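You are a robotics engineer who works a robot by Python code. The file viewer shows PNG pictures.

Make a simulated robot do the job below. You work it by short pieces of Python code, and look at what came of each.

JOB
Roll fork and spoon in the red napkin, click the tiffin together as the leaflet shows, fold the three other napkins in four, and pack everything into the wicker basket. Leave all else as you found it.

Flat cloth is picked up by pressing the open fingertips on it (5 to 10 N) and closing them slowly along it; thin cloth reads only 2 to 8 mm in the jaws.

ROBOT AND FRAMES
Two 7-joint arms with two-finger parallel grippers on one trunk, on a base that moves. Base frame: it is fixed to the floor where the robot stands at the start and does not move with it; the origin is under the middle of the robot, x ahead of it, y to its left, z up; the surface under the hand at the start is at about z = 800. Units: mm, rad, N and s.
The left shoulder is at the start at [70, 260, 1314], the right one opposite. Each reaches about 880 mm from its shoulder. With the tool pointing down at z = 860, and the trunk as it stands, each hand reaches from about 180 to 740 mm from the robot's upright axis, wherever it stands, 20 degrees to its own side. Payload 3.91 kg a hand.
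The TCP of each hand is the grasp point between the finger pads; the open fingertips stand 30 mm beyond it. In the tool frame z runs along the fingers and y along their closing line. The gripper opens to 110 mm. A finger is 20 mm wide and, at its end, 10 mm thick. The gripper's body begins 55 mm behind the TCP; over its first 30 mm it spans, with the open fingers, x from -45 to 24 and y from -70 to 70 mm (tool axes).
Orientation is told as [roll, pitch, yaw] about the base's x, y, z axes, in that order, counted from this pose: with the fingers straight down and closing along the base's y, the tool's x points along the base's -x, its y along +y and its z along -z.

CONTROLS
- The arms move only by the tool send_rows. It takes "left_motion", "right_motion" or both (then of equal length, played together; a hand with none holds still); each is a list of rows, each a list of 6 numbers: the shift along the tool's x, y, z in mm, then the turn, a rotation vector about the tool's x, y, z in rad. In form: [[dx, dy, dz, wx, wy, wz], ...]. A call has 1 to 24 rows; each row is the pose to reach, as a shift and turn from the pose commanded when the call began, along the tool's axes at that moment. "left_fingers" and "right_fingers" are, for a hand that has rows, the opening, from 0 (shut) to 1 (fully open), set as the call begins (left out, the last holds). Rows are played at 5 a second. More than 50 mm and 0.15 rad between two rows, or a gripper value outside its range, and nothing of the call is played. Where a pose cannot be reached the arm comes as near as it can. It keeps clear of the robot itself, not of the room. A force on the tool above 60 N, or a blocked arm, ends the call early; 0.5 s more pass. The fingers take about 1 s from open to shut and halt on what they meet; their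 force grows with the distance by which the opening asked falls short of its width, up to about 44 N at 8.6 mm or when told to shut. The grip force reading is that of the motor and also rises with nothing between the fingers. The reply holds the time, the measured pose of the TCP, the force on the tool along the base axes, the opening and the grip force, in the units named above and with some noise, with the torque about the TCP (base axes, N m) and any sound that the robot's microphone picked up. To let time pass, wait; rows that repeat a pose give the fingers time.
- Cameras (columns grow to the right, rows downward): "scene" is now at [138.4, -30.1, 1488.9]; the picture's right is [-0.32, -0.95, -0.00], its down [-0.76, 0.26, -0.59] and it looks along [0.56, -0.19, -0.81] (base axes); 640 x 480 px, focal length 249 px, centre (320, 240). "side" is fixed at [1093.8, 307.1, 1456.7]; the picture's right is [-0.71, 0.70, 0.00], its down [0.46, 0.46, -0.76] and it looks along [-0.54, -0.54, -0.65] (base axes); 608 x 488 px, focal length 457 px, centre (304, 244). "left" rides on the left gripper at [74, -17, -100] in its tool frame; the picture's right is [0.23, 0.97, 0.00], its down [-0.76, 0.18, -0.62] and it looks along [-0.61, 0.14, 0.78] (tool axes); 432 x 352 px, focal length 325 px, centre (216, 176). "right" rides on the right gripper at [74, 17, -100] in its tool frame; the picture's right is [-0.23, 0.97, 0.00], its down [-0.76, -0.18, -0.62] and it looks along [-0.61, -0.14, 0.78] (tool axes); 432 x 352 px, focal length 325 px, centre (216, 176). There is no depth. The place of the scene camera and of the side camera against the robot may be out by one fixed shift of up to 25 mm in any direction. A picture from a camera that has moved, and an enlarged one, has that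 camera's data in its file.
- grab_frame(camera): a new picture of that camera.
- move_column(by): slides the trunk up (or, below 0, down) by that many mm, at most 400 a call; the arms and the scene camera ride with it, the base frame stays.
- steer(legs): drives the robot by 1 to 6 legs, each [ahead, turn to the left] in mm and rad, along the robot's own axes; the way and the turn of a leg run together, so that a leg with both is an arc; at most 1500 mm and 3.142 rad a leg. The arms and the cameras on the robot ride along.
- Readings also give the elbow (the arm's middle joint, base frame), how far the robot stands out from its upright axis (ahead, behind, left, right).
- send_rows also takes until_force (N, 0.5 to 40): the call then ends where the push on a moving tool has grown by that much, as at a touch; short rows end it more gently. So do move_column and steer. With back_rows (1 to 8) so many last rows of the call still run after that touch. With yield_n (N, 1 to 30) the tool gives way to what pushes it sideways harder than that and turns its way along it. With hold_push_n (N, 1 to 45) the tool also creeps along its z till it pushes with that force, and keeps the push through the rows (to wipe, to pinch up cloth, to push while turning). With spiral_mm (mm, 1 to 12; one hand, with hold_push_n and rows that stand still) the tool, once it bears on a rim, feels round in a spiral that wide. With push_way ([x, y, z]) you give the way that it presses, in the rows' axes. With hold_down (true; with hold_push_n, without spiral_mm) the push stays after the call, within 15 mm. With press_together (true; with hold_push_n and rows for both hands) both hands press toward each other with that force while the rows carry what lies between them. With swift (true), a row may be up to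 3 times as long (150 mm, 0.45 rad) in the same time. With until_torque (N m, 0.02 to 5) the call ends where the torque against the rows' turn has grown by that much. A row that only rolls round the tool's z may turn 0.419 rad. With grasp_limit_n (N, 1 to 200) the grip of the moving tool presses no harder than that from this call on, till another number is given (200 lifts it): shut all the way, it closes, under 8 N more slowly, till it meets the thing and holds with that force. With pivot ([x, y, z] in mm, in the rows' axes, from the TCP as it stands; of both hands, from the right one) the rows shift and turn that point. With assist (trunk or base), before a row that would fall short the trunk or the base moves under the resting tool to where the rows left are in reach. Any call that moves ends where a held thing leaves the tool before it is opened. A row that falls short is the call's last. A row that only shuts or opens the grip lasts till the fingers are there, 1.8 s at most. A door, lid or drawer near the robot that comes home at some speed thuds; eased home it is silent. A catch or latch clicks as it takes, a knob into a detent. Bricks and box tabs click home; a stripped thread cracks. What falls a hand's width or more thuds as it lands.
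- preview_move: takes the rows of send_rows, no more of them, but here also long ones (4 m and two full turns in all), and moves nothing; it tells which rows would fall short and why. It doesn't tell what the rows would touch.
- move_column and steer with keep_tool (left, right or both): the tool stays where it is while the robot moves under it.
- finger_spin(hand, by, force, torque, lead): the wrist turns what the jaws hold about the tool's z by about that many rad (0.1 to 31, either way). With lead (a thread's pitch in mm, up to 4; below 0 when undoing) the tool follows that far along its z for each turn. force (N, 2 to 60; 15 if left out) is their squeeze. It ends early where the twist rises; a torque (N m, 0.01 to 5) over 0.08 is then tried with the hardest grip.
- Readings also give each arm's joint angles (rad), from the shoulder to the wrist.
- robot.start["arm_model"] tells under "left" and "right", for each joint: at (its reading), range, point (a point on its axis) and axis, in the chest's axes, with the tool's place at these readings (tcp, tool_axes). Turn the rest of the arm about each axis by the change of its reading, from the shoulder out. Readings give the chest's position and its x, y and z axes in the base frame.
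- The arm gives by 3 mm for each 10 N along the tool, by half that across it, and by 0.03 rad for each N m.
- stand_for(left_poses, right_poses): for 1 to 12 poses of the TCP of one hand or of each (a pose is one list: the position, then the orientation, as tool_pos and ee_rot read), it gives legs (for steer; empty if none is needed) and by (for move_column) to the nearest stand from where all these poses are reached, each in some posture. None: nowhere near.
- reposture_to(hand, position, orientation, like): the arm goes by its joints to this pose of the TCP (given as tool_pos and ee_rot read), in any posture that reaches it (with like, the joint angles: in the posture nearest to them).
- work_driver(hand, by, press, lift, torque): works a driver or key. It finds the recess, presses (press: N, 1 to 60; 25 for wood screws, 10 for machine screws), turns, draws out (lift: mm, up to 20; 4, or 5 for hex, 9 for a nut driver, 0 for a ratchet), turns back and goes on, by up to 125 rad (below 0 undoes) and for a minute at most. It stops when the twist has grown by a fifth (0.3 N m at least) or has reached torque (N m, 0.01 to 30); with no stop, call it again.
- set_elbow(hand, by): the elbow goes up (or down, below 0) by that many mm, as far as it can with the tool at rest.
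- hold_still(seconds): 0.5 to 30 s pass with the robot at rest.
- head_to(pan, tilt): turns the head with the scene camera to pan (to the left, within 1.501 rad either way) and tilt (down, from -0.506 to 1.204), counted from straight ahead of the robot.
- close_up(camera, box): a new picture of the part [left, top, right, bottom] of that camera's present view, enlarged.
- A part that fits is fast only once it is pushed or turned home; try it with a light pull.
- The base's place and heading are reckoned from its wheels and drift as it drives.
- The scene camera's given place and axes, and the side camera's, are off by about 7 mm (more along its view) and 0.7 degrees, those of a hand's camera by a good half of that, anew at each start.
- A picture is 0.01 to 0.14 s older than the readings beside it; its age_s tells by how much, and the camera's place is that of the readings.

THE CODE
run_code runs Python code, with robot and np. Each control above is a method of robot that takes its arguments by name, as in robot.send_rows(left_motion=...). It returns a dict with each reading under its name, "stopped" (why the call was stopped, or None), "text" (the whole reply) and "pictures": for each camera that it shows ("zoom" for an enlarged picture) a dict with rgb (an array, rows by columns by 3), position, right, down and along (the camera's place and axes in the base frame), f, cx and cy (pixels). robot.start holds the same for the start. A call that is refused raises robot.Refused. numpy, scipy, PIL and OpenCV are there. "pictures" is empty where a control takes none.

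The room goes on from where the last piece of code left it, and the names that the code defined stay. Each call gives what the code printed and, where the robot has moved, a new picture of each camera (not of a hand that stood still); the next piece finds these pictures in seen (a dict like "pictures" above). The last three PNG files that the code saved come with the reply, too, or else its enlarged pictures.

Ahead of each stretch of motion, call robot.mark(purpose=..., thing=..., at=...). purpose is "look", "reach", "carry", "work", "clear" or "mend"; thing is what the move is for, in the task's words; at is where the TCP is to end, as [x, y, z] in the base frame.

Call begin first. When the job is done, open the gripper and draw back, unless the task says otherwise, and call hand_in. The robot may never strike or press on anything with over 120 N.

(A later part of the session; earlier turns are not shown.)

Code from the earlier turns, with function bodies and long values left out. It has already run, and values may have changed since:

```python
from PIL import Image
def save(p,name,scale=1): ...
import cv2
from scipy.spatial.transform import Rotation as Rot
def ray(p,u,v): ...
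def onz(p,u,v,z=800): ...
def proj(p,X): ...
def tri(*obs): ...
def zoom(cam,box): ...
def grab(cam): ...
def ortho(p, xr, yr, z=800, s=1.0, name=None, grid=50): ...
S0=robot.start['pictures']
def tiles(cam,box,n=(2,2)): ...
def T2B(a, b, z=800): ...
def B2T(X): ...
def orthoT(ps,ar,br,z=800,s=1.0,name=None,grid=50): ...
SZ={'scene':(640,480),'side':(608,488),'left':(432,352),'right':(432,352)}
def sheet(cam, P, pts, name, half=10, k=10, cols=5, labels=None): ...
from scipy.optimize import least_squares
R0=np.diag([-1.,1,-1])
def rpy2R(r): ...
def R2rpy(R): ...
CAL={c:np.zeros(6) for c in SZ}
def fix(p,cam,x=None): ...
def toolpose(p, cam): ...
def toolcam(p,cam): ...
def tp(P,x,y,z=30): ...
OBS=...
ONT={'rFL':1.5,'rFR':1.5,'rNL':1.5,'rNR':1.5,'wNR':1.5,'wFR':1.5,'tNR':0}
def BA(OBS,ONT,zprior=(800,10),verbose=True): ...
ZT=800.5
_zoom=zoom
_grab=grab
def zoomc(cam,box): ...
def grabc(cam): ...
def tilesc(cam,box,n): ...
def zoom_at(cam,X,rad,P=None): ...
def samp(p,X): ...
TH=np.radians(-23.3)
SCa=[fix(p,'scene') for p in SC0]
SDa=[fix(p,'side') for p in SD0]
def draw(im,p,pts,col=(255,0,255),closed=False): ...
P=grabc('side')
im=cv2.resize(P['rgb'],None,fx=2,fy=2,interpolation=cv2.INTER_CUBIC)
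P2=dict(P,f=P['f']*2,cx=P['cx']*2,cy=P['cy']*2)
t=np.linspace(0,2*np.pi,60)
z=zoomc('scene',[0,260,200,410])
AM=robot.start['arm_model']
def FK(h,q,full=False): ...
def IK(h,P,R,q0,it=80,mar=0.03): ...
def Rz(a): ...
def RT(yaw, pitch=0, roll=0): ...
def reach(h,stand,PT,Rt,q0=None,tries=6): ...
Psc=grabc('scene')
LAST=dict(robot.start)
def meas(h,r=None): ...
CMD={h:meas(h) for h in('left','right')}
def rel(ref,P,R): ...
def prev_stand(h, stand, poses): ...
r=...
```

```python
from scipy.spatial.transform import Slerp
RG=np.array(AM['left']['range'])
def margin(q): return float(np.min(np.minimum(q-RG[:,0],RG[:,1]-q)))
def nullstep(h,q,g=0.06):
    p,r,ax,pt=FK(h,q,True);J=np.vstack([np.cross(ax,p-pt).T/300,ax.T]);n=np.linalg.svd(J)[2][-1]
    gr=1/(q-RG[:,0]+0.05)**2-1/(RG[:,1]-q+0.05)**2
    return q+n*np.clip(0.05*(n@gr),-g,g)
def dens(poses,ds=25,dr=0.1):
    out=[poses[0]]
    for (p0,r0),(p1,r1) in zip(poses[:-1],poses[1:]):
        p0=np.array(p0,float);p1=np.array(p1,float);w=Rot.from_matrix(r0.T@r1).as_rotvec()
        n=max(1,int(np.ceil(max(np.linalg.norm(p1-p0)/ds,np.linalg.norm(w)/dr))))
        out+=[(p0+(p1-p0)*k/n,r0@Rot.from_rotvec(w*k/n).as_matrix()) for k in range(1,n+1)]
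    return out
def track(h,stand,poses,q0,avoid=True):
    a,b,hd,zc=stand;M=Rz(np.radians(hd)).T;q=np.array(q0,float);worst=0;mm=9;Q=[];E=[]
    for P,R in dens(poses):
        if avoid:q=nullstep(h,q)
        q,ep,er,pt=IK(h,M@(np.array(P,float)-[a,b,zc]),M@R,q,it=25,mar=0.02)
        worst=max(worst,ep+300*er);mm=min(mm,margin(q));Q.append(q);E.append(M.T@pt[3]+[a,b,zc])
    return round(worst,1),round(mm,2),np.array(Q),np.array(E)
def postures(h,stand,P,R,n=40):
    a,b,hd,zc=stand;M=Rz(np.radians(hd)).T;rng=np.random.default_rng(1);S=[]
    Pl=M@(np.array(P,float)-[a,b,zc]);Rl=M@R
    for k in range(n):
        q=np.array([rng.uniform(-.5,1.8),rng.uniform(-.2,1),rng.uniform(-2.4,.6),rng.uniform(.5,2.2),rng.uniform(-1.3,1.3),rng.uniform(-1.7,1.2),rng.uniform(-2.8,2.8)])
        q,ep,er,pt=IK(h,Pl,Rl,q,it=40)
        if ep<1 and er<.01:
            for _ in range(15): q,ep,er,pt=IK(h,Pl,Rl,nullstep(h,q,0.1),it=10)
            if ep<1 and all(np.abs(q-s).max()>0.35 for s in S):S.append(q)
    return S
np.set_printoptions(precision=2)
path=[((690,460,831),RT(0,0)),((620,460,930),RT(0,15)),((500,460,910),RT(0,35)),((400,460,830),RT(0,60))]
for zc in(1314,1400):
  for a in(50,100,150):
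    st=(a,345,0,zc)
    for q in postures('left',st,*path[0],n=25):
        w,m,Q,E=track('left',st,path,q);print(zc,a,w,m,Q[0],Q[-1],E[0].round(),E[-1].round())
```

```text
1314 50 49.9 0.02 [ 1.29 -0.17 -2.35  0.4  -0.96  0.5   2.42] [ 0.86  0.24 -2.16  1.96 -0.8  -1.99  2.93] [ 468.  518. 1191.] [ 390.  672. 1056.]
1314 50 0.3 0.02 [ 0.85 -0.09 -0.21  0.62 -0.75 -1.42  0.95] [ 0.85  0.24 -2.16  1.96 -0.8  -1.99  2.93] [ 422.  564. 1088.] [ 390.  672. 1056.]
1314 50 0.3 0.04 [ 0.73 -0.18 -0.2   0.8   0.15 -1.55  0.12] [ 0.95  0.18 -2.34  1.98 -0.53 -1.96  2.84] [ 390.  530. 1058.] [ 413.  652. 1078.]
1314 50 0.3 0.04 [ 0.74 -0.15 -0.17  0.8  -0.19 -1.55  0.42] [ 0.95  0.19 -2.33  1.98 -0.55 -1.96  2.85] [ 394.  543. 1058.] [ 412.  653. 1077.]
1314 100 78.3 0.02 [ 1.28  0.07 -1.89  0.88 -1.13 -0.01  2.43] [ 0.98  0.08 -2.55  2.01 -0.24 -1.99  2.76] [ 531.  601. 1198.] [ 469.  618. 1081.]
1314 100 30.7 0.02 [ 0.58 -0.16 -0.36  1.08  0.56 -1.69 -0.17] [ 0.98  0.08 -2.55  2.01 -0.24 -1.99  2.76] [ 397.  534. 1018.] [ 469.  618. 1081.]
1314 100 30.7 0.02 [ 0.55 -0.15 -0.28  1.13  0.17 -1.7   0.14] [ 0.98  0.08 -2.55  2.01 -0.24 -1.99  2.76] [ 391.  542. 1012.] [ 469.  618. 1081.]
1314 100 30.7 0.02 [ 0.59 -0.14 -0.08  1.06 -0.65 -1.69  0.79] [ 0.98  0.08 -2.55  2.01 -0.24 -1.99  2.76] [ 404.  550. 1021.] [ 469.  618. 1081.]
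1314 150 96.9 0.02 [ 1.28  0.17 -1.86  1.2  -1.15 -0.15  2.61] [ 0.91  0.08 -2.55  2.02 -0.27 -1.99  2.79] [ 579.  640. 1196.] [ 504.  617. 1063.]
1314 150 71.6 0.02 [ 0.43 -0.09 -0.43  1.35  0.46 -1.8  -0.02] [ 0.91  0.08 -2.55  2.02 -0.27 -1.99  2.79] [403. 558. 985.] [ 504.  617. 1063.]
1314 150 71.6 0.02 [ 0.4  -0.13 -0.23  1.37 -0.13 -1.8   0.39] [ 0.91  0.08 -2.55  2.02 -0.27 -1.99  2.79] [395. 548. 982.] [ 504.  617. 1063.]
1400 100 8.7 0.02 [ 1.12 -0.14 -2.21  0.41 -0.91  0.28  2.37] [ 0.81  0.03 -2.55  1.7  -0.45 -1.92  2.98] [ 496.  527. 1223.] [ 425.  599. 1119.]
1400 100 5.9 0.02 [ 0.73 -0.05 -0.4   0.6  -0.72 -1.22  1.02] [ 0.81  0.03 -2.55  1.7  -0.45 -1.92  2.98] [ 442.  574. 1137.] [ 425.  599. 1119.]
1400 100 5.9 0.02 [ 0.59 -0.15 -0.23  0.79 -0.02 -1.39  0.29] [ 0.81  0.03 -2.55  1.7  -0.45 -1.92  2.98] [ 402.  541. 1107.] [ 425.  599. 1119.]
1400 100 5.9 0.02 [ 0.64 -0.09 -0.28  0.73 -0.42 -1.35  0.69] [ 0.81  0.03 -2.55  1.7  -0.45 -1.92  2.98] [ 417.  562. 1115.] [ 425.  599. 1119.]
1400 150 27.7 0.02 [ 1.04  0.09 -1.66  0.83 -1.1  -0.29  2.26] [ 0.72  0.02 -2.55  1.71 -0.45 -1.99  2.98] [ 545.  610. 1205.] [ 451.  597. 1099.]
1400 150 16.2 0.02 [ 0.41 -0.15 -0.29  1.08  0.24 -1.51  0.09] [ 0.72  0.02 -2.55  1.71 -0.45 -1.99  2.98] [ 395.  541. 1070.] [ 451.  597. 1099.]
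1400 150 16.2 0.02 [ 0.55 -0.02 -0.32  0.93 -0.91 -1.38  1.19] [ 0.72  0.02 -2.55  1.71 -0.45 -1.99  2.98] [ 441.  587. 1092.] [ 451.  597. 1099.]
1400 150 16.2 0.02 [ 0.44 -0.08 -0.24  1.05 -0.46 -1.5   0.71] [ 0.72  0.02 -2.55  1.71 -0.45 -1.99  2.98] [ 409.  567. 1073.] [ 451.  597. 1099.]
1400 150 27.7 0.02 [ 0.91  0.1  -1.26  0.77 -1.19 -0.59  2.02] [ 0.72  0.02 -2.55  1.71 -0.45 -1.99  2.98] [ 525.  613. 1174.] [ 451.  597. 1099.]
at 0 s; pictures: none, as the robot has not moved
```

```python
from scipy.interpolate import PchipInterpolator
np.set_printoptions(precision=1)
ORG=np.zeros(3)
def T2B(a,b,z=800):
    a=np.asarray(a,float);b=np.asarray(b,float)
    return np.stack([a*np.cos(TH)-b*np.sin(TH),a*np.sin(TH)+b*np.cos(TH),np.zeros_like(a)+z],-1)+ORG
def B2T(X):
    X=np.asarray(X,float)-ORG
    return np.stack([X[...,0]*np.cos(TH)+X[...,1]*np.sin(TH),-X[...,0]*np.sin(TH)+X[...,1]*np.cos(TH),X[...,2]],-1)
def toB(pose): return T2B(*pose[0]),Rz(TH)@pose[1]
def toT(pose): return B2T(pose[0]),Rz(-TH)@pose[1]
def tip(a,b,z,R,d=30): return (np.array([a,b,z],float)-d*R[:,2],R)   # pose whose fingertip line's middle is at a,b,z
def curve(start,wps):
    P=np.array([start[0]]+[w[0] for w in wps],float);Rs=[start[1]]+[w[1] for w in wps]
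    d=np.array([max(np.linalg.norm(P[i+1]-P[i]),320*np.linalg.norm(Rot.from_matrix(Rs[i].T@Rs[i+1]).as_rotvec()),1e-3) for i in range(len(wps))])
    s=np.concatenate([[0],np.cumsum(d)]);f=PchipInterpolator(s,P,axis=0);sl=Slerp(s,Rot.from_matrix(Rs))
    u=np.linspace(0,s[-1],400);u[-1]=s[-1];PP=f(u);RR=sl(u)
    dd=np.maximum(np.linalg.norm(np.diff(PP,axis=0),axis=1),320*(RR[:-1].inv()*RR[1:]).magnitude())+1e-9
    c=np.concatenate([[0],np.cumsum(dd)])
    def at(t):
        x=float(np.clip(np.interp(t*c[-1],c,u),0,s[-1]));return f(x),sl(x).as_matrix()
    return at,c[-1]
def plan(left=None,right=None,step=45,ease=True,n=None):
    C={h:curve(CMD[h],[toB(w) for w in wp]) for h,wp in(('left',left),('right',right)) if wp}
    Lm=max(c[1] for c in C.values())
    if n is None:
        n=max(1,int(np.ceil(Lm/step)))
        while True:
            w=np.ones(n)
            if ease and n>=3: w[0]=0.6;w[-1]=0.5
            if Lm/w.sum()<=step:break
            n+=1
    else: w=np.ones(n)
    t=np.cumsum(w)/w.sum()
    return {h:[c[0](x) for x in t] for h,c in C.items()}
def show(r,hs=('left','right')):
    for h in hs:
        p,R=toT(meas(h,r));print(h,'T',p,'zdir',np.round(R[:,2],2).tolist(),'open',r[h+'_opening'],'grip',r[h+'_grip_force'],'F',np.round(Rz(-TH)@np.array(r[h+'_contact_force']),1),'q',np.round(r[h+'_joint angles'],2).tolist(),'elb',B2T(r[h+'_elbow']).round())
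    known=('time','left_','right_','trunk','robot x','stands','chest','head')
    ex=[l for l in r['text'].split('\n') if not l.startswith(known)]
    print('t',r['time'],'chest z',r['chest position'][2],'stopped',r['stopped'],ex)
def play(poses,lf=None,rf=None,quiet=False,**kw):
    global LAST
    n=len(next(iter(poses.values())));k=int(np.ceil(n/24));b=np.linspace(0,n,k+1).round().astype(int)
    for i in range(k):
        a={h+'_motion':[rel(CMD[h],*p) for p in ps[b[i]:b[i+1]]] for h,ps in poses.items()}
        if lf is not None:a['left_fingers']=float(lf)/110
        if rf is not None:a['right_fingers']=float(rf)/110
        r=robot.send_rows(**a,**kw);LAST=r
        for h,ps in poses.items():
            e=ps[b[i+1]-1];m=meas(h,r)
            bad=np.linalg.norm(e[0]-m[0])>4 or Rot.from_matrix(e[1].T@m[1]).magnitude()>0.04
            CMD[h]=m if(r['stopped'] or bad or 'hold_push_n' in kw) else e
            if bad and not r['stopped'] and 'hold_push_n' not in kw: print('OFF',h,m[0]-e[0])
        if r['stopped']:break
    if not quiet or r['stopped']: show(r,list(poses))
    return r
def check(poses):
    n=len(next(iter(poses.values())));ix=np.unique(np.linspace(0,n-1,min(n,24)).round().astype(int))
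    t=robot.preview_move(**{h+'_motion':[rel(CMD[h],*ps[i]) for i in ix] for h,ps in poses.items()})['text'];return t
def go(left=None,right=None,lf=None,rf=None,step=45,ease=True,n=None,quiet=False,force=False,**kw):
    ps=plan(left,right,step,ease,n);t=check(ps)
    if 'short' in t and not force: raise RuntimeError(t)
    return play(ps,lf,rf,quiet,**kw)
def mark(purpose,thing,P): robot.mark(purpose=purpose,thing=thing,at=[float(x) for x in T2B(*P)])
def here(h): return toT(CMD[h])
def off(h,da=0,db=0,dz=0): p,R=here(h);return(p+[da,db,dz],R)
def view(cam,ar,br,z=802,s=2,name='a.png',grid=20,n=(1,1)):
    P=grabc(cam);W,H=SZ[cam]
    uv=proj(P,T2B([ar[0],ar[0],ar[1],ar[1]],[br[0],br[1],br[0],br[1]],z))
    box=[max(0,uv[:,0].min()-2),max(0,uv[:,1].min()-2),min(W,uv[:,0].max()+2),min(H,uv[:,1].max()+2)]
    ps=tilesc(cam,box,n);orthoT(ps,ar,br,z,s,name,grid);return np.array(Image.open(name))
def both(ar,br,z=802,s=2,name='a.png',grid=20,cams=('scene','side'),ax=1,n=(1,1)):
    ims=[view(c,ar,br,z,s,name,grid,n) for c in cams];Image.fromarray(np.concatenate(ims,ax)).save(name)
both((380,480),(-270,-40),z=808,s=4,ax=0,grid=10)
both((750,970),(210,310),z=808,s=4,name='b.png',grid=10)
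print(check(plan(right=[(np.array([421,-140,900.]),RT(90)),(np.array([421,-140,832.]),RT(90))])))
```

```text
every row is in reach
at 0 s; pictures: scene, side, a.png, b.png
```

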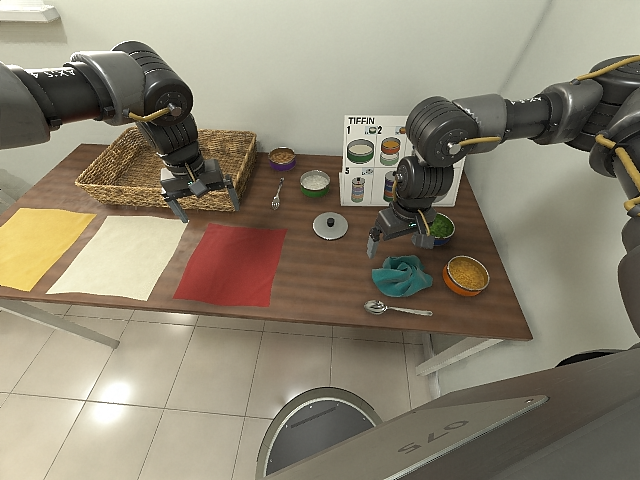

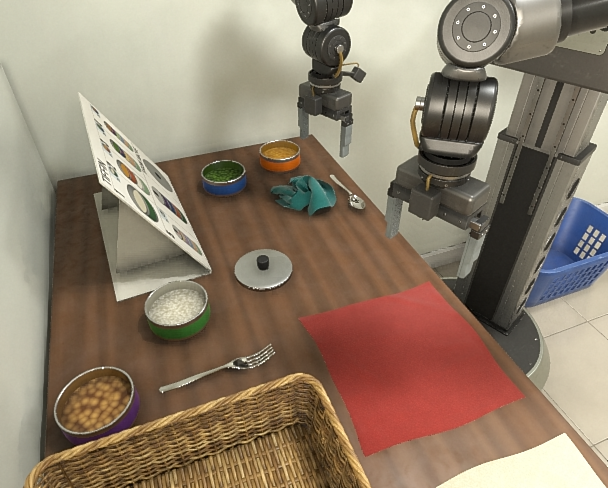

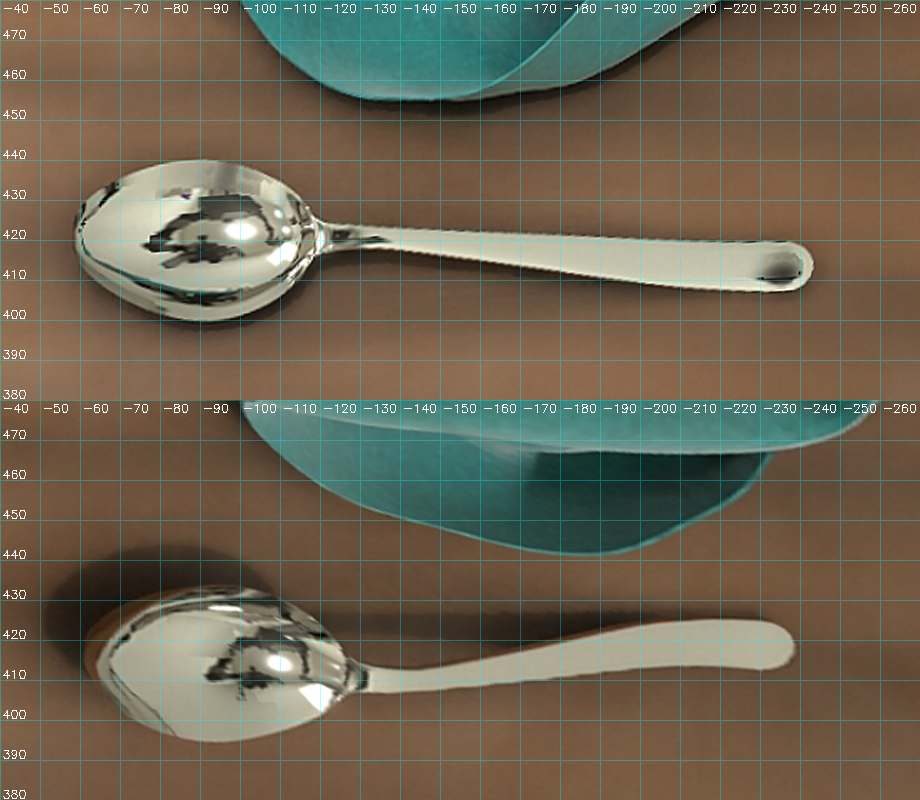

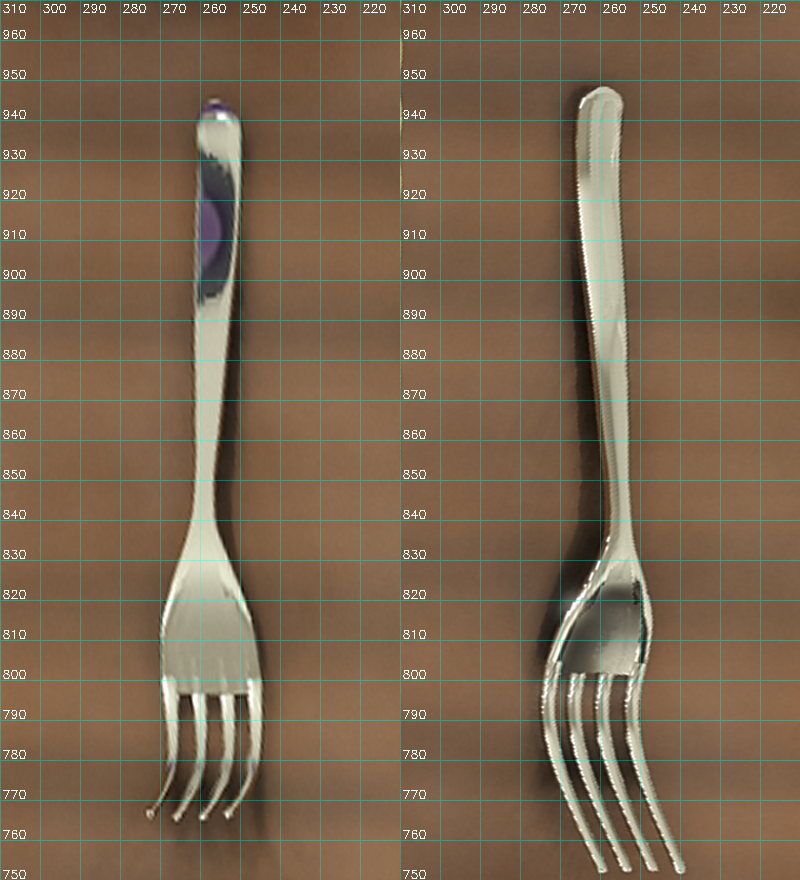

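```python
A=lambda *x:np.array(x,float)
mark('reach','spoon',(416.5,-145,834))
r=go(right=[(A(420,-143,915),RT(90)),(A(416.5,-145,870),RT(90)),(A(416.5,-145,835),RT(90))],rf=30)
```

```text
right T [ 416.4 -145.3  834.7] zdir [-0.0, -0.0, -1.0] open 29.8 grip 0.1 F [-0.   0.3  0.3] q [1.23, 0.8, -2.04, 2.13, -1.05, -0.57, 1.64] elb [ 508. -340. 1205.]
t 2.7 chest z 1314.1 stopped None ["right joints allow a turn about the tool's z of: [1.396, -4.712]"]
at 3 s; pictures: scene, right, side
```

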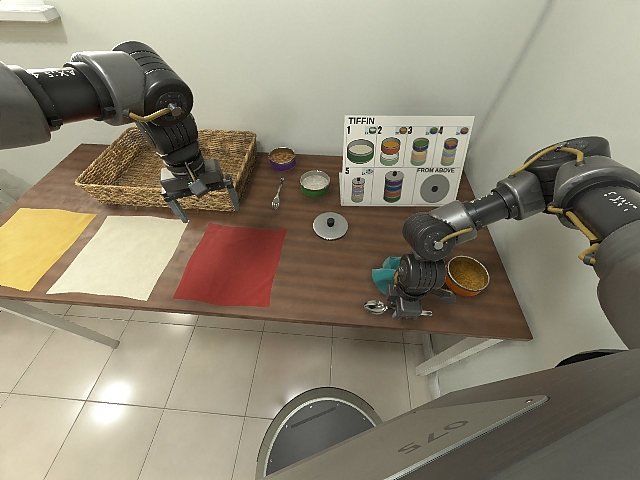

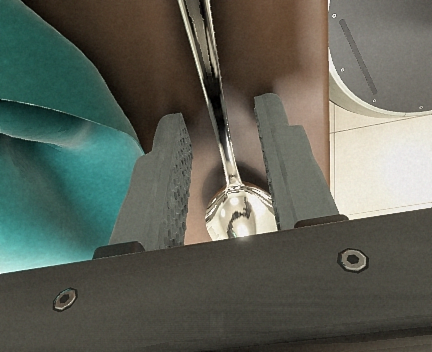

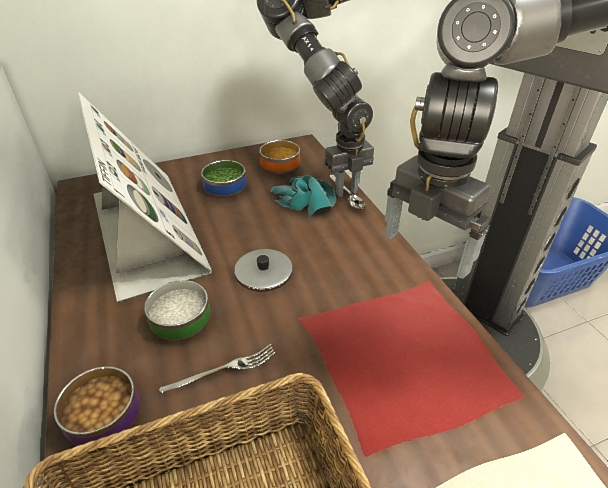

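```python
save(zoomc('scene',[335,105,480,214]),'a.png',1.6)
FT=[('right',_zoom('right',[140,70,310,210]),29.8)]
r=go(right=[off('right')],rf=0,grasp_limit_n=25)
mark('carry','spoon',(492,333,838))
r=go(right=[off('right',0,0,50),off('right',10,30,110)])
def sync(r):
    global LAST
    LAST=r
    for h in CMD: CMD[h]=meas(h,r)
def rob():
    x,y,hd=LAST['robot x, y, heading'];c=np.array(LAST['chest position']);CA=np.array(LAST['chest axes'])
    return B2T(c),np.degrees(np.arctan2(CA[0,1],CA[0,0])-TH)
def legs_to(a,b,hd,back=False):
    p,h0=rob();d=A(a,b)-p[:2];br=np.degrees(np.arctan2(d[1],d[0]));s=np.linalg.norm(d)
    if back: br=(br+360)%360-180;s=-s
    return [[0,float(np.radians(br-h0))],[float(s),0],[0,float(np.radians(hd-br))]]
def drive(legs,**kw):
    r=robot.steer(legs=legs,**kw);sync(r);show(r);print('robot',rob());return r
print(rob(),legs_to(170,345,0))
if 3<r['right_opening']<12: r=drive(legs_to(170,345,0))
```

```text
right T [ 416.6 -145.5  834.8] zdir [-0.0, -0.0, -1.0] open 5.6 grip 26.8 F [0.1 0.  0.7] q [1.23, 0.8, -2.04, 2.12, -1.05, -0.56, 1.63] elb [ 507. -340. 1205.]
t 4.5 chest z 1314.0 stopped None ["right joints allow a turn about the tool's z of: [1.396, -4.712]"]
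right T [ 426.6 -114.8  945.2] zdir [0.0, 0.0, -1.0] open 5.6 grip 26.6 F [ 0.2 -0.  -0.3] q [1.52, 0.74, -1.99, 2.35, -1.26, -0.35, 1.98] elb [ 533. -309. 1285.]
t 5.8 chest z 1314.0 stopped None ["right joints allow a turn about the tool's z of: [1.047, -4.887]"]
(array([   0.2,   -0.2, 1314. ]), np.float64(23.3)) [[0, 0.7070628103994216], [384.7289343720252, 0], [0, -1.1137245261141004]]
left T [ 792.1  415.5 1055.9] zdir [0.0, 0.0, -1.0] open 110.0 grip 0.1 F [0.1 0.1 0. ] q [1.77, 0.04, -2.04, 1.09, -1.25, 0.38, 2.64] elb [ 615.  572. 1374.]
right T [502.9  54.1 945.2] zdir [0.0, 0.0, -1.0] open 5.6 grip 26.7 F [ 0.2 -0.1 -0.2] q [1.52, 0.74, -1.99, 2.36, -1.26, -0.35, 1.98] elb [ 518. -168. 1285.]
t 13.0 chest z 1314.1 stopped None []
robot (array([ 164.5,  337.6, 1314.1]), np.float64(-1.5275615786091061))
at 13 s; pictures: scene, right, left, side, a.png
```

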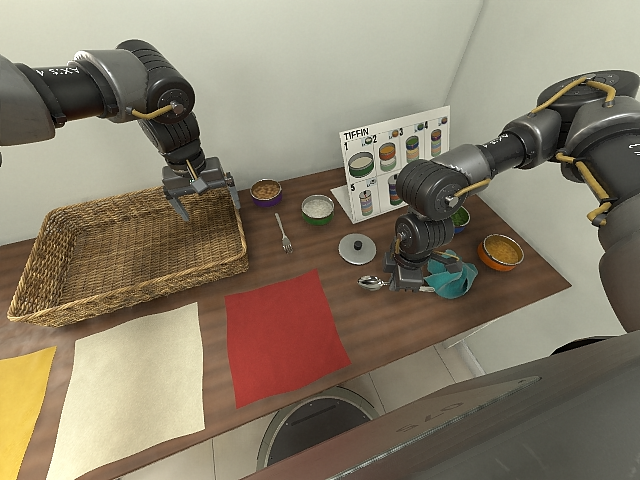

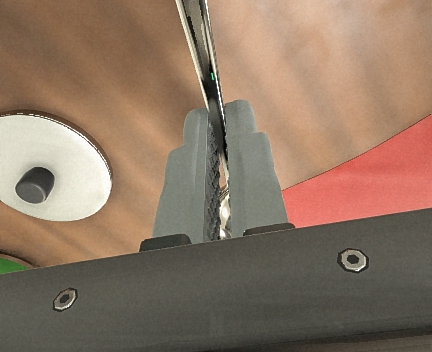

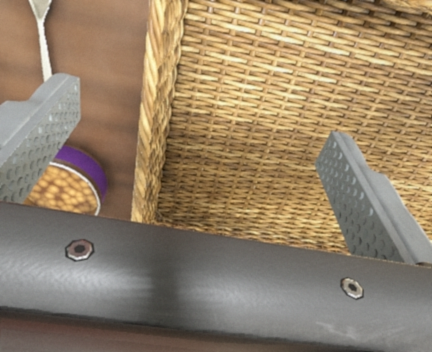

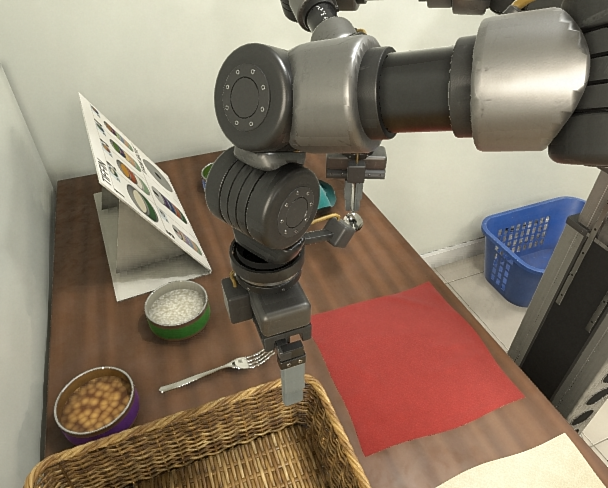

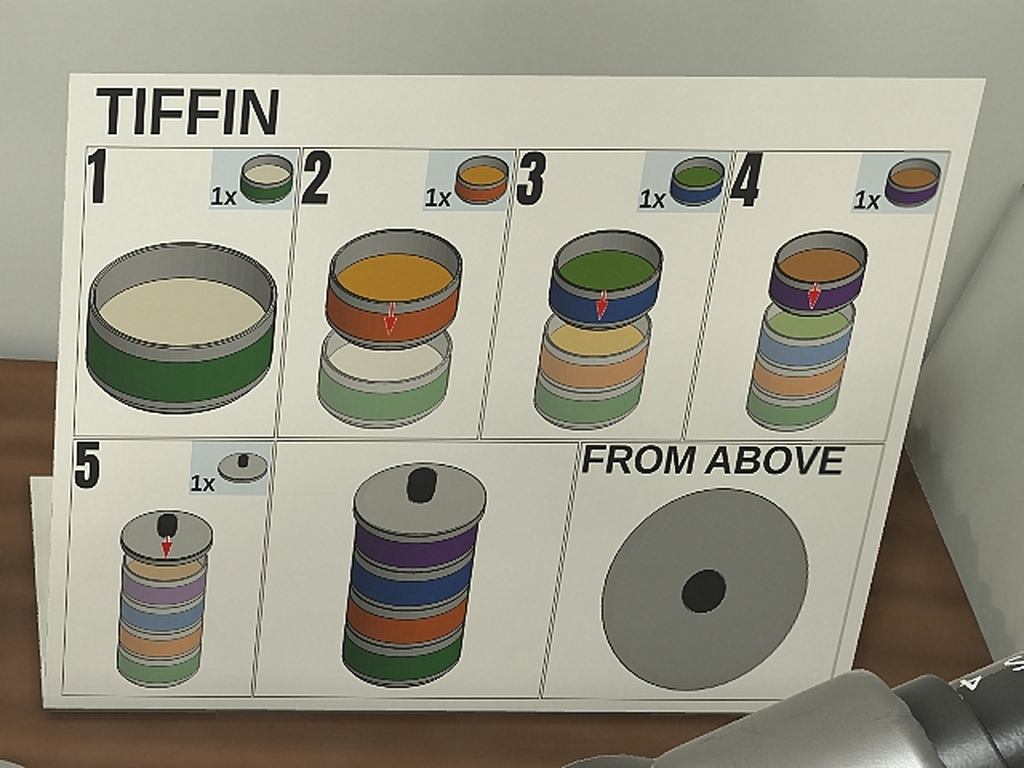

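```python
LM={n:B2T(X) for n,X in P.items()} if isinstance(P,dict) and 'rFL' in P else None
if LM is None:
    _,_,PP=BA(OBS,ONT,verbose=False);LM={n:B2T(X) for n,X in PP.items()}
print(LM)
def tipsB(h,r=None):
    p,R=meas(h,r);o=(r or LAST)[h+'_opening']/2
    return {f'{h[0]}{sx}{sy}':p+R@A(10*(1 if sx=='+' else -1),o*(1 if sy=='+' else -1),30) for sx in'+-' for sy in'+-'}
Psc=grabc('scene');Psd=grabc('side');Pr=grabc('right');Pl=grabc('left')
pts={n:T2B(*LM[n]) for n in['rFL','rFR','rNL','rNR','wNR','wFR','tNR','knob','fork','leaf']};tl=tipsB('left');pts.update({k:tl[k] for k in['l++','l+-']})
sheet('scene',Psc,[proj(Psc,X) for X in pts.values()],'a.png',labels=list(pts),cols=6)
sheet('side',Psd,[proj(Psd,tl[k]) for k in['l++','l-+']]+[proj(Psd,pts['rNR'])],'b.png',labels=['l++','l-+','rNR'],cols=3)
sheet('right',Pr,[proj(Pr,pts['knob'])],'c.png',half=30,k=4,cols=1)
print(proj(Pl,pts['fork']),proj(Pr,pts['knob']))
```

```text
{'fork': array([948.7, 257. , 805.4]), 'knob': array([704.6,  49.6, 835.9]), 'leaf': array([805.5,  14.9, 806.6]), 'rFL': array([689.3, 477.2, 802.3]), 'rFR': array([684.4, 197.3, 801.9]), 'rNL': array([406.4, 487.1, 801.6]), 'rNR': array([401.2, 205.9, 802.3]), 'spoon': array([ 415.5, -245.3,  803.1]), 'tNR': array([ 368.3, -494.8,  800.4]), 'teal': array([543.6, -88.4, 802.5]), 'wFR': array([698.6, 552. , 802. ]), 'wNR': array([394.5, 556.3, 802. ])}
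[ 58.2 122.6] [ 30.6 201.6]
at 13 s; pictures: a.png, b.png, c.png
```

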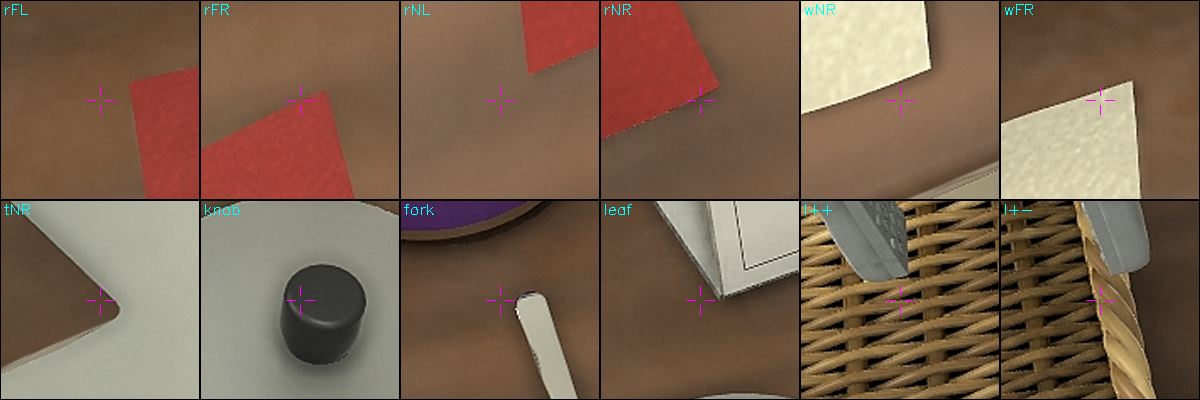

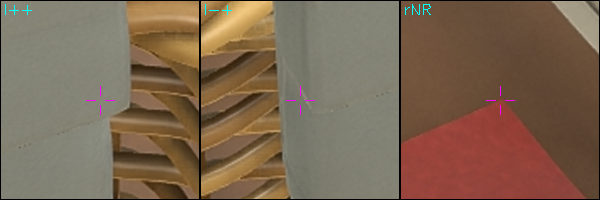

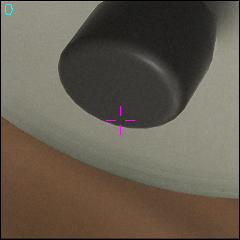

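```python
raw2=_grab('scene');raw1=S0['scene']
c1=A(*robot.start['chest position']);R1=np.array(robot.start['chest axes']).T;c2=A(*LAST['chest position']);R2=np.array(LAST['chest axes']).T
d1=raw1['position']-c1;d2=raw2['position']-c2
cc=np.linalg.solve((R1-R2)[:2,:2],(d1-d2)[:2]-(R1-R2)[:2,2]*d1[2]);SH=d1[:2]-(R1@A(*cc,d1[2]))[:2];print(cc,SH)
SH=A(*SH,0)
M1=np.stack([raw1['right'],raw1['down'],raw1['along']],1)
_fix=fix; TH0=TH
CALS=CAL['scene'].copy();CALS[:3]+=M1.T@SH;print(CALS[:3])
def fix(p,cam,x=None):
    if cam=='scene':
        q=_fix(p,cam,CALS);q['position']=q['position']-SH;return q
    q=_fix(p,cam)
    if cam=='side':
        D=Rz(TH-TH0);q['position']=D@q['position']+ORG
        for k in('right','down','along'):q[k]=D@q[k]
    return q
def register(obs):
    # obs: (calibrated picture,u,v,landmark table xyz)
    global TH,ORG
    Bp=np.array([onz(p,u,v,X[2])[:2] for p,u,v,X in obs]);Tp=np.array([X[:2] for p,u,v,X in obs])
    b0=Bp.mean(0);t0=Tp.mean(0);H=(Tp-t0).T@(Bp-b0);th=np.arctan2(H[0,1]-H[1,0],H[0,0]+H[1,1])
    TH=th;ORG=A(*(b0-Rz(th)[:2,:2]@t0),0);print('TH',np.degrees(TH).round(2),'ORG',ORG,'res',(B2T(np.c_[Bp,Tp[:,0]*0])[:,:2]-Tp).round(1).tolist())
o={'rFL':(129,82),'rFR':(326,90),'rNL':(529,73),'rNR':(719,86),'wNR':(931,68),'wFR':(1133,81),'tNR':(122,313),'knob':(324,293),'fork':(531,292),'leaf':(722,297)}
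P2=fix(raw2,'scene');obs=[]
for n,(x,y) in o.items():
    u,v=proj(Psc,pts[n])+A(x%200-100,y%200-100)/10;obs.append((P2,u,v,LM[n]))
register(obs)
for k,(x,y) in{'l++':(907,275),'l+-':(1111,275)}.items(): print(proj(Psc,pts[k])+A(x%200-100,y%200-100)/10-proj(P2,pts[k]))
print('knob by right cam',B2T(onz(Pr,*(proj(Pr,pts['knob'])+A(118-120,75-120)/4),835.9)),rob())
Psd=grabc('side');print(proj(Psd,tl['l++']),proj(Psd,tl['l-+']))
sheet('side',Psd,[proj(Psd,tl[k]) for k in['l++','l-+']],'b.png',labels=['l++','l-+'],cols=2)
both((360,720),(170,520),s=2)
```

```text
[137.9 -29.8] [ 0.1 -0.1]
[-15.1  -1.1  20.8]
TH -23.79 ORG [-2.2 -1.6  0. ] res [[-0.0, -0.3], [0.2, -0.5], [0.0, -1.1], [0.9, 0.1], [-0.0, -1.0], [-0.7, -0.9], [0.3, 3.2], [0.7, 0.1], [-1.0, -1.1], [-0.2, 1.4]]
[ 0.7 -2.5]
[ 1.1 -2.5]
knob by right cam [694.5  50.4 835.9] (array([ 163. ,  341.4, 1314.1]), np.float64(-1.0391947507571266))
[307.1 393.3] [289.4 399.4]
at 13 s; pictures: b.png, a.png
```

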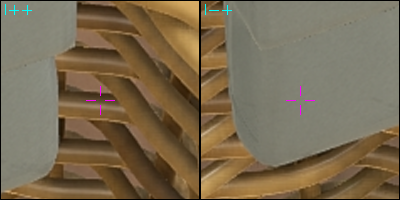

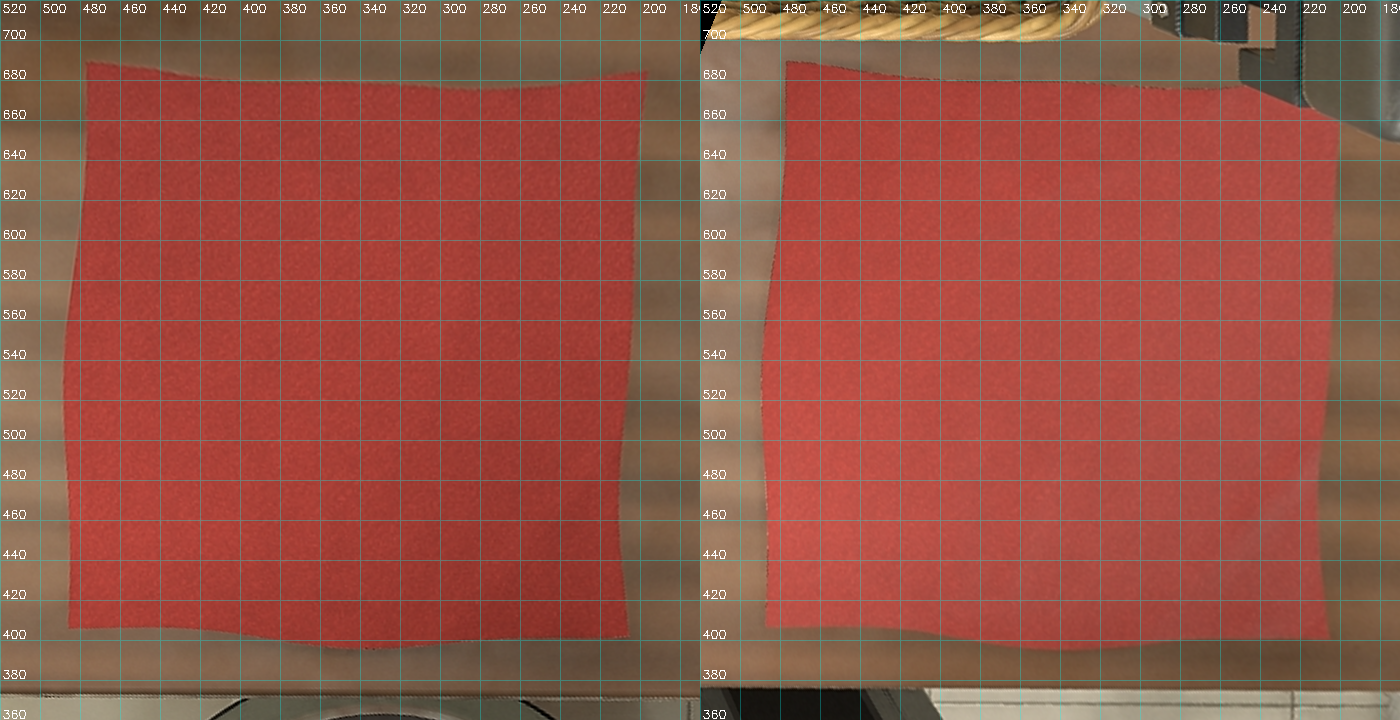

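```python
CAMS=['scene','side','left','right'];SW=A(12,12,0);STN=[(TH0,np.zeros(3)),(TH,ORG.copy())];CUR=1
def fixg(p,cam,cal,S,st):
    q=_fix(p,cam,cal)
    if cam=='scene': q['position']=q['position']+S
    if cam=='side':
        D=Rz(st[0]-TH0);q['position']=D@(q['position']+S)+st[1]
        for k in('right','down','along'):q[k]=D@q[k]
    return q
def fix(p,cam,x=None):
    q=fixg(p,cam,CAL[cam],SW,STN[CUR]);q['raw']={k:v for k,v in p.items() if k!='rgb'};q['cam']=cam;q['st']=CUR;return q
OB=[]
for c,p,u,v,n,s in OBS:
    p={k:x for k,x in p.items() if k!='rgb'}
    if c=='scene' and not isinstance(n,str) and abs(v-219.41)<.01: continue
    OB.append((c,p,0,u,v,n,s))
def addobs(p,u,v,n,s): OB.append((p['cam'],p['raw'],p['st'],u,v,n,s))
rw={k:x for k,x in raw2.items() if k!='rgb'}
for n,(x,y) in o.items():
    u,v=proj(Psc,pts[n])+A(x%200-100,y%200-100)/10;OB.append(('scene',rw,1,u,v,n,0.8 if n=='tNR' else 0.3))
for k,(x,y) in{'l++':(907,275),'l+-':(1111,275)}.items():
    u,v=proj(Psc,pts[k])+A(x%200-100,y%200-100)/10;OB.append(('scene',rw,1,u,v,pts[k],0.4))
rr={k:x for k,x in _grab('right').items() if k!='rgb'}
u,v=proj(Pr,pts['knob'])+A(118-120,75-120)/4;OB.append(('right',rr,1,u,v,'knob',1.0))
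def BA2(verbose=1):
    global SW,TH,ORG,ZT
    names=sorted({o[5] for o in OB if isinstance(o[5],str)});ns=len(STN)
    x0=np.concatenate([np.concatenate([CAL[c] for c in CAMS]),SW,[ZT],np.ravel([[s[0],s[1][0],s[1][1]] for s in STN[1:]]),np.ravel([LM[n] for n in names])])
    k0=28+3*(ns-1)
    def un(x):
        return {c:x[6*i:6*i+6] for i,c in enumerate(CAMS)},x[24:27],x[27],[STN[0]]+[(x[28+3*i],A(x[29+3*i],x[30+3*i],0)) for i in range(ns-1)],{n:x[k0+3*i:k0+3+3*i] for i,n in enumerate(names)}
    def res(x,det=False):
        cal,S,z0,st,P=un(x);r=[];D=[]
        for c,p,k,u,v,n,s in OB:
            X=Rz(st[k][0])@P[n]+st[k][1] if isinstance(n,str) else n
            e=proj(fixg(p,c,cal[c],S,st[k]),X)-[u,v];r+=list(e/s);D.append((c,k,n if isinstance(n,str) else 'fix',np.round(e,1).tolist(),np.abs(e/s).max()))
        for n in names: r.append((P[n][2]-z0-ONT[n])/0.7 if n in ONT else (P[n][2]-820)/200)
        for c in CAMS:
            a,b=((7,0.012) if c in('scene','side') else (4,0.007));r+=list(cal[c][:3]/a)+list(cal[c][3:]/b)
        r+=list(S/13);r.append((z0-ZP[0])/ZP[1])
        return D if det else np.array(r)
    s=least_squares(res,x0,loss='soft_l1',x_scale='jac',max_nfev=25);cal,SW,ZT,st,P=un(s.x);CAL.update(cal);STN[:]=st;LM.update(P);TH,ORG=STN[CUR]
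    if verbose:
        for c in CAMS: print(c,cal[c][:3],np.degrees(cal[c][3:]).round(2).tolist())
        print('S',SW,'z',round(ZT,1),'TH',np.degrees(TH).round(2),ORG);print([d[:4] for d in res(s.x,True) if d[4]>1.5])
ZP=(800,10)
BA2();print(LM,rob());print(toT(CMD['right'])[0])
```

```text
scene [-1.  -0.7 15.9] [0.06, 0.36, 0.3]
side [ 1.3 -4.5 -1.9] [0.48, 0.09, 0.31]
left [4.8 2.  3.1] [0.44, -0.05, 0.16]
right [-3.2 -0.1  6.7] [-0.36, -0.12, -0.01]
S [ 8.7 14.7 -2.4] z 799.6 TH -23.8 [-7.5  3.9  0. ]
[('left', 0, 'fix', [0.4, 3.1]), ('right', 0, 'fix', [-1.1, 4.2])]
{'fork': array([948.5, 255.5, 803.2]), 'knob': array([704.4,  48.6, 834.9]), 'leaf': array([805.2,  14.2, 805.6]), 'rFL': array([688.8, 476.5, 801.2]), 'rFR': array([684. , 196.3, 801.1]), 'rNL': array([405.9, 486.4, 800.9]), 'rNR': array([400.9, 205.5, 801.5]), 'spoon': array([ 414.9, -246.9,  802.4]), 'tNR': array([ 367.3, -498.1,  799.6]), 'teal': array([543.2, -89.4, 801.9]), 'wFR': array([697.5, 550.7, 801.1]), 'wNR': array([393.9, 555.7, 801.2])} (array([ 169.9,  338.5, 1314.1]), np.float64(-1.0303049198071672))
[510.8  58.  945.2]
at 13 s; pictures: none, as the robot has not moved
```

```python
mark('carry','spoon',(492,354,838))
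r=go(right=[(A(500,250,915),RT(90)),(A(492,352,868),RT(90)),(A(492,354,838.5),RT(90))],
     left=[(A(620,540,1020),RT(0)),(A(470,590,950),RT(0))],lf=42)
for pitch in(0,10,20):
    print(pitch,check(plan(right=[(A(520,345,900),RT(100)),(A(800,262,910),RT(175,pitch)),tip(852,256,803,RT(180,pitch))])))
```

```text
Traceback (most recent call last):
  File "code20", line 3, in <module>
    r=go(right=[(A(500,250,915),RT(90)),(A(492,352,868),RT(90)),(A(492,354,838.5),RT(90))],
  File "code14", line 64, in go
    if 'short' in t and not force: raise RuntimeError(t)
                                   ^^^^^^^^^^^^^^^^^^^^^
RuntimeError: left hand would fall short: row 5, 6, 7, 8, 9, 10 (row 5: joint 5, 7 at its end (1 is at the shoulder); short by 12.0 mm and 0.0 rad; another posture of the arm reaches the last pose; with assist the robot looks for a place from which the rows are in reach)
at 13 s; pictures: scene, side
```

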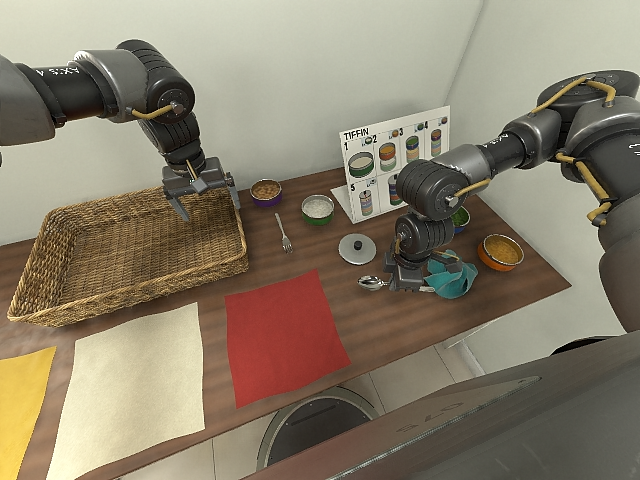

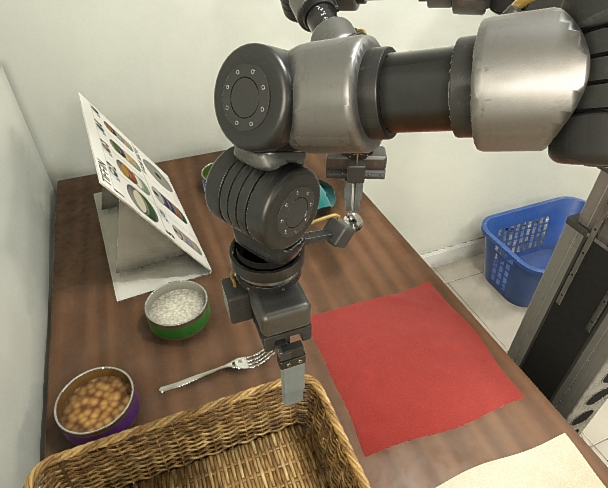

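```python
def ck(**k):
    t=check(plan(**k));return t[:150]
for yaw in(0,-15,-30):
  for e in[(470,590,950),(470,540,900),(430,470,880)]:
    print(yaw,e,ck(left=[(A(660,480,1000),RT(yaw/2)),(A(*e),RT(yaw))]))
np.set_printoptions(precision=2)
st=(170,338.5,-1,1314)
q0=LAST['left_joint angles']
for path in ([here('left'),(A(660,480,1000),RT(0)),(A(430,470,880),RT(0)),(A(415,460,830),RT(0)),(A(470,460,890),RT(0,-15)),(A(540,460,850),RT(0,-35)),(A(675,450,830),RT(0)),(A(540,450,930),RT(0,15)),(A(400,450,835),RT(0,25))],):
    for zc in(1314,1400):
        w,m,Q,E=track('left',st[:3]+(zc,),path,q0);print(zc,w,m);print(np.c_[Q,E][::4])
np.set_printoptions(precision=1)
```

```text
0 (470, 590, 950) left hand would fall short: row 5, 6, 7, 8, 9, 10 (row 5: joint 5, 7 at its end (1 is at the shoulder); short by 33.0 mm and 0.0 rad; another posture 
0 (470, 540, 900) left hand would fall short: row 5, 6, 7, 8, 9, 10 (row 5: joint 5, 7 at its end (1 is at the shoulder); short by 32.0 mm and 0.0 rad; another posture 
0 (430, 470, 880) left hand would fall short: row 5, 6, 7, 8, 9, 10, 11 (row 5: joint 5, 7 at its end (1 is at the shoulder); short by 31.0 mm and 0.0 rad; another post
-15 (470, 590, 950) left hand would fall short: row 7, 8, 9, 10 (row 7: joint 5, 7 at its end (1 is at the shoulder); short by 33.0 mm and 0.017 rad; the last pose is in 
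-15 (470, 540, 900) left hand would fall short: row 7, 8, 9, 10 (row 7: joint 5, 7 at its end (1 is at the shoulder); short by 33.0 mm and 0.017 rad; the last pose is in 
-15 (430, 470, 880) left hand would fall short: row 6, 7, 8, 9, 10, 11 (row 6: joint 5, 7 at its end (1 is at the shoulder); short by 12.0 mm and 0.0 rad; another posture
-30 (470, 590, 950) every row is in reach
-30 (470, 540, 900) every row is in reach
-30 (430, 470, 880) left hand would fall short: row 9, 10, 11 (row 9: joint 5, 7 at its end (1 is at the shoulder); short by 43.0 mm and 0.035 rad; another posture of the
1314 115.6 0.02
[[   1.78    0.03   -2.07    1.1    -1.22    0.41    2.66  617.76  575.52 1378.4 ]
 [   1.72    0.25   -1.93    1.57   -1.25    0.14    2.9   616.57  657.2  1358.23]
 [   1.49    0.41   -1.67    1.84   -1.45   -0.09    2.98  604.13  713.73 1280.71]
 [   1.27    0.49   -1.6     1.99   -1.45   -0.25    2.98  579.51  741.56 1209.28]
 [   0.98    0.56   -1.52    2.13   -1.45   -0.51    2.98  527.85  765.87 1126.02]
 [   0.72    0.52   -1.5     2.12   -1.45   -0.78    2.98  475.93  755.01 1057.85]
 [   0.98    0.45   -1.58    1.98   -1.45   -0.33    2.98  540.98  730.67 1118.24]
 [   1.17    0.29   -1.74    1.61   -1.43    0.12    2.9   585.48  672.26 1165.4 ]
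 [   1.29    0.22   -1.93    1.44   -1.23    0.12    2.81  603.37  646.55 1201.12]
 [   1.27    0.23   -1.88    1.39   -1.15   -0.22    2.75  601.11  648.58 1195.04]
 [   1.13    0.37   -1.58    1.85   -1.45   -0.56    2.98  575.33  700.37 1159.36]
 [   0.95    0.52   -1.49    2.15   -1.45   -0.84    2.98  527.42  753.52 1115.05]
 [  -0.21    0.2    -0.58    2.32   -0.88   -1.8     1.47  191.01  657.85  943.05]]
1400 49.6 0.02
[[   1.63    0.     -2.12    1.01   -1.12    0.33    2.64  622.54  565.99 1405.48]
 [   1.54    0.23   -1.93    1.46   -1.2     0.01    2.81  619.51  649.75 1375.89]
 [   1.37    0.37   -1.8     1.75   -1.3    -0.24    2.96  601.36  699.64 1321.5 ]
 [   1.07    0.43   -1.6     1.88   -1.45   -0.48    2.98  559.8   720.09 1228.22]
 [   0.82    0.46   -1.55    1.96   -1.45   -0.72    2.98  504.64  731.85 1158.66]
 [   0.62    0.4    -1.54    1.9    -1.45   -0.93    2.98  456.51  713.21 1107.35]
 [   0.83    0.37   -1.59    1.82   -1.45   -0.53    2.98  515.04  700.84 1154.87]
 [   1.01    0.23   -1.74    1.3    -1.38    0.02    2.66  560.92  646.72 1196.54]
 [   1.12    0.14   -1.94    1.12   -1.17    0.07    2.6   580.5   616.83 1224.9 ]
 [   1.1     0.16   -1.89    1.1    -1.02   -0.25    2.54  577.89  623.08 1220.75]
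 [   1.04    0.32   -1.71    1.68   -1.27   -0.68    2.89  560.93  681.6  1208.32]
 [   0.79    0.41   -1.52    1.97   -1.45   -1.04    2.98  502.75  716.83 1148.93]
 [   0.1     0.33   -0.95    2.01   -1.45   -1.62    2.45  300.04  696.25 1037.76]]
at 13 s; pictures: scene, side
```

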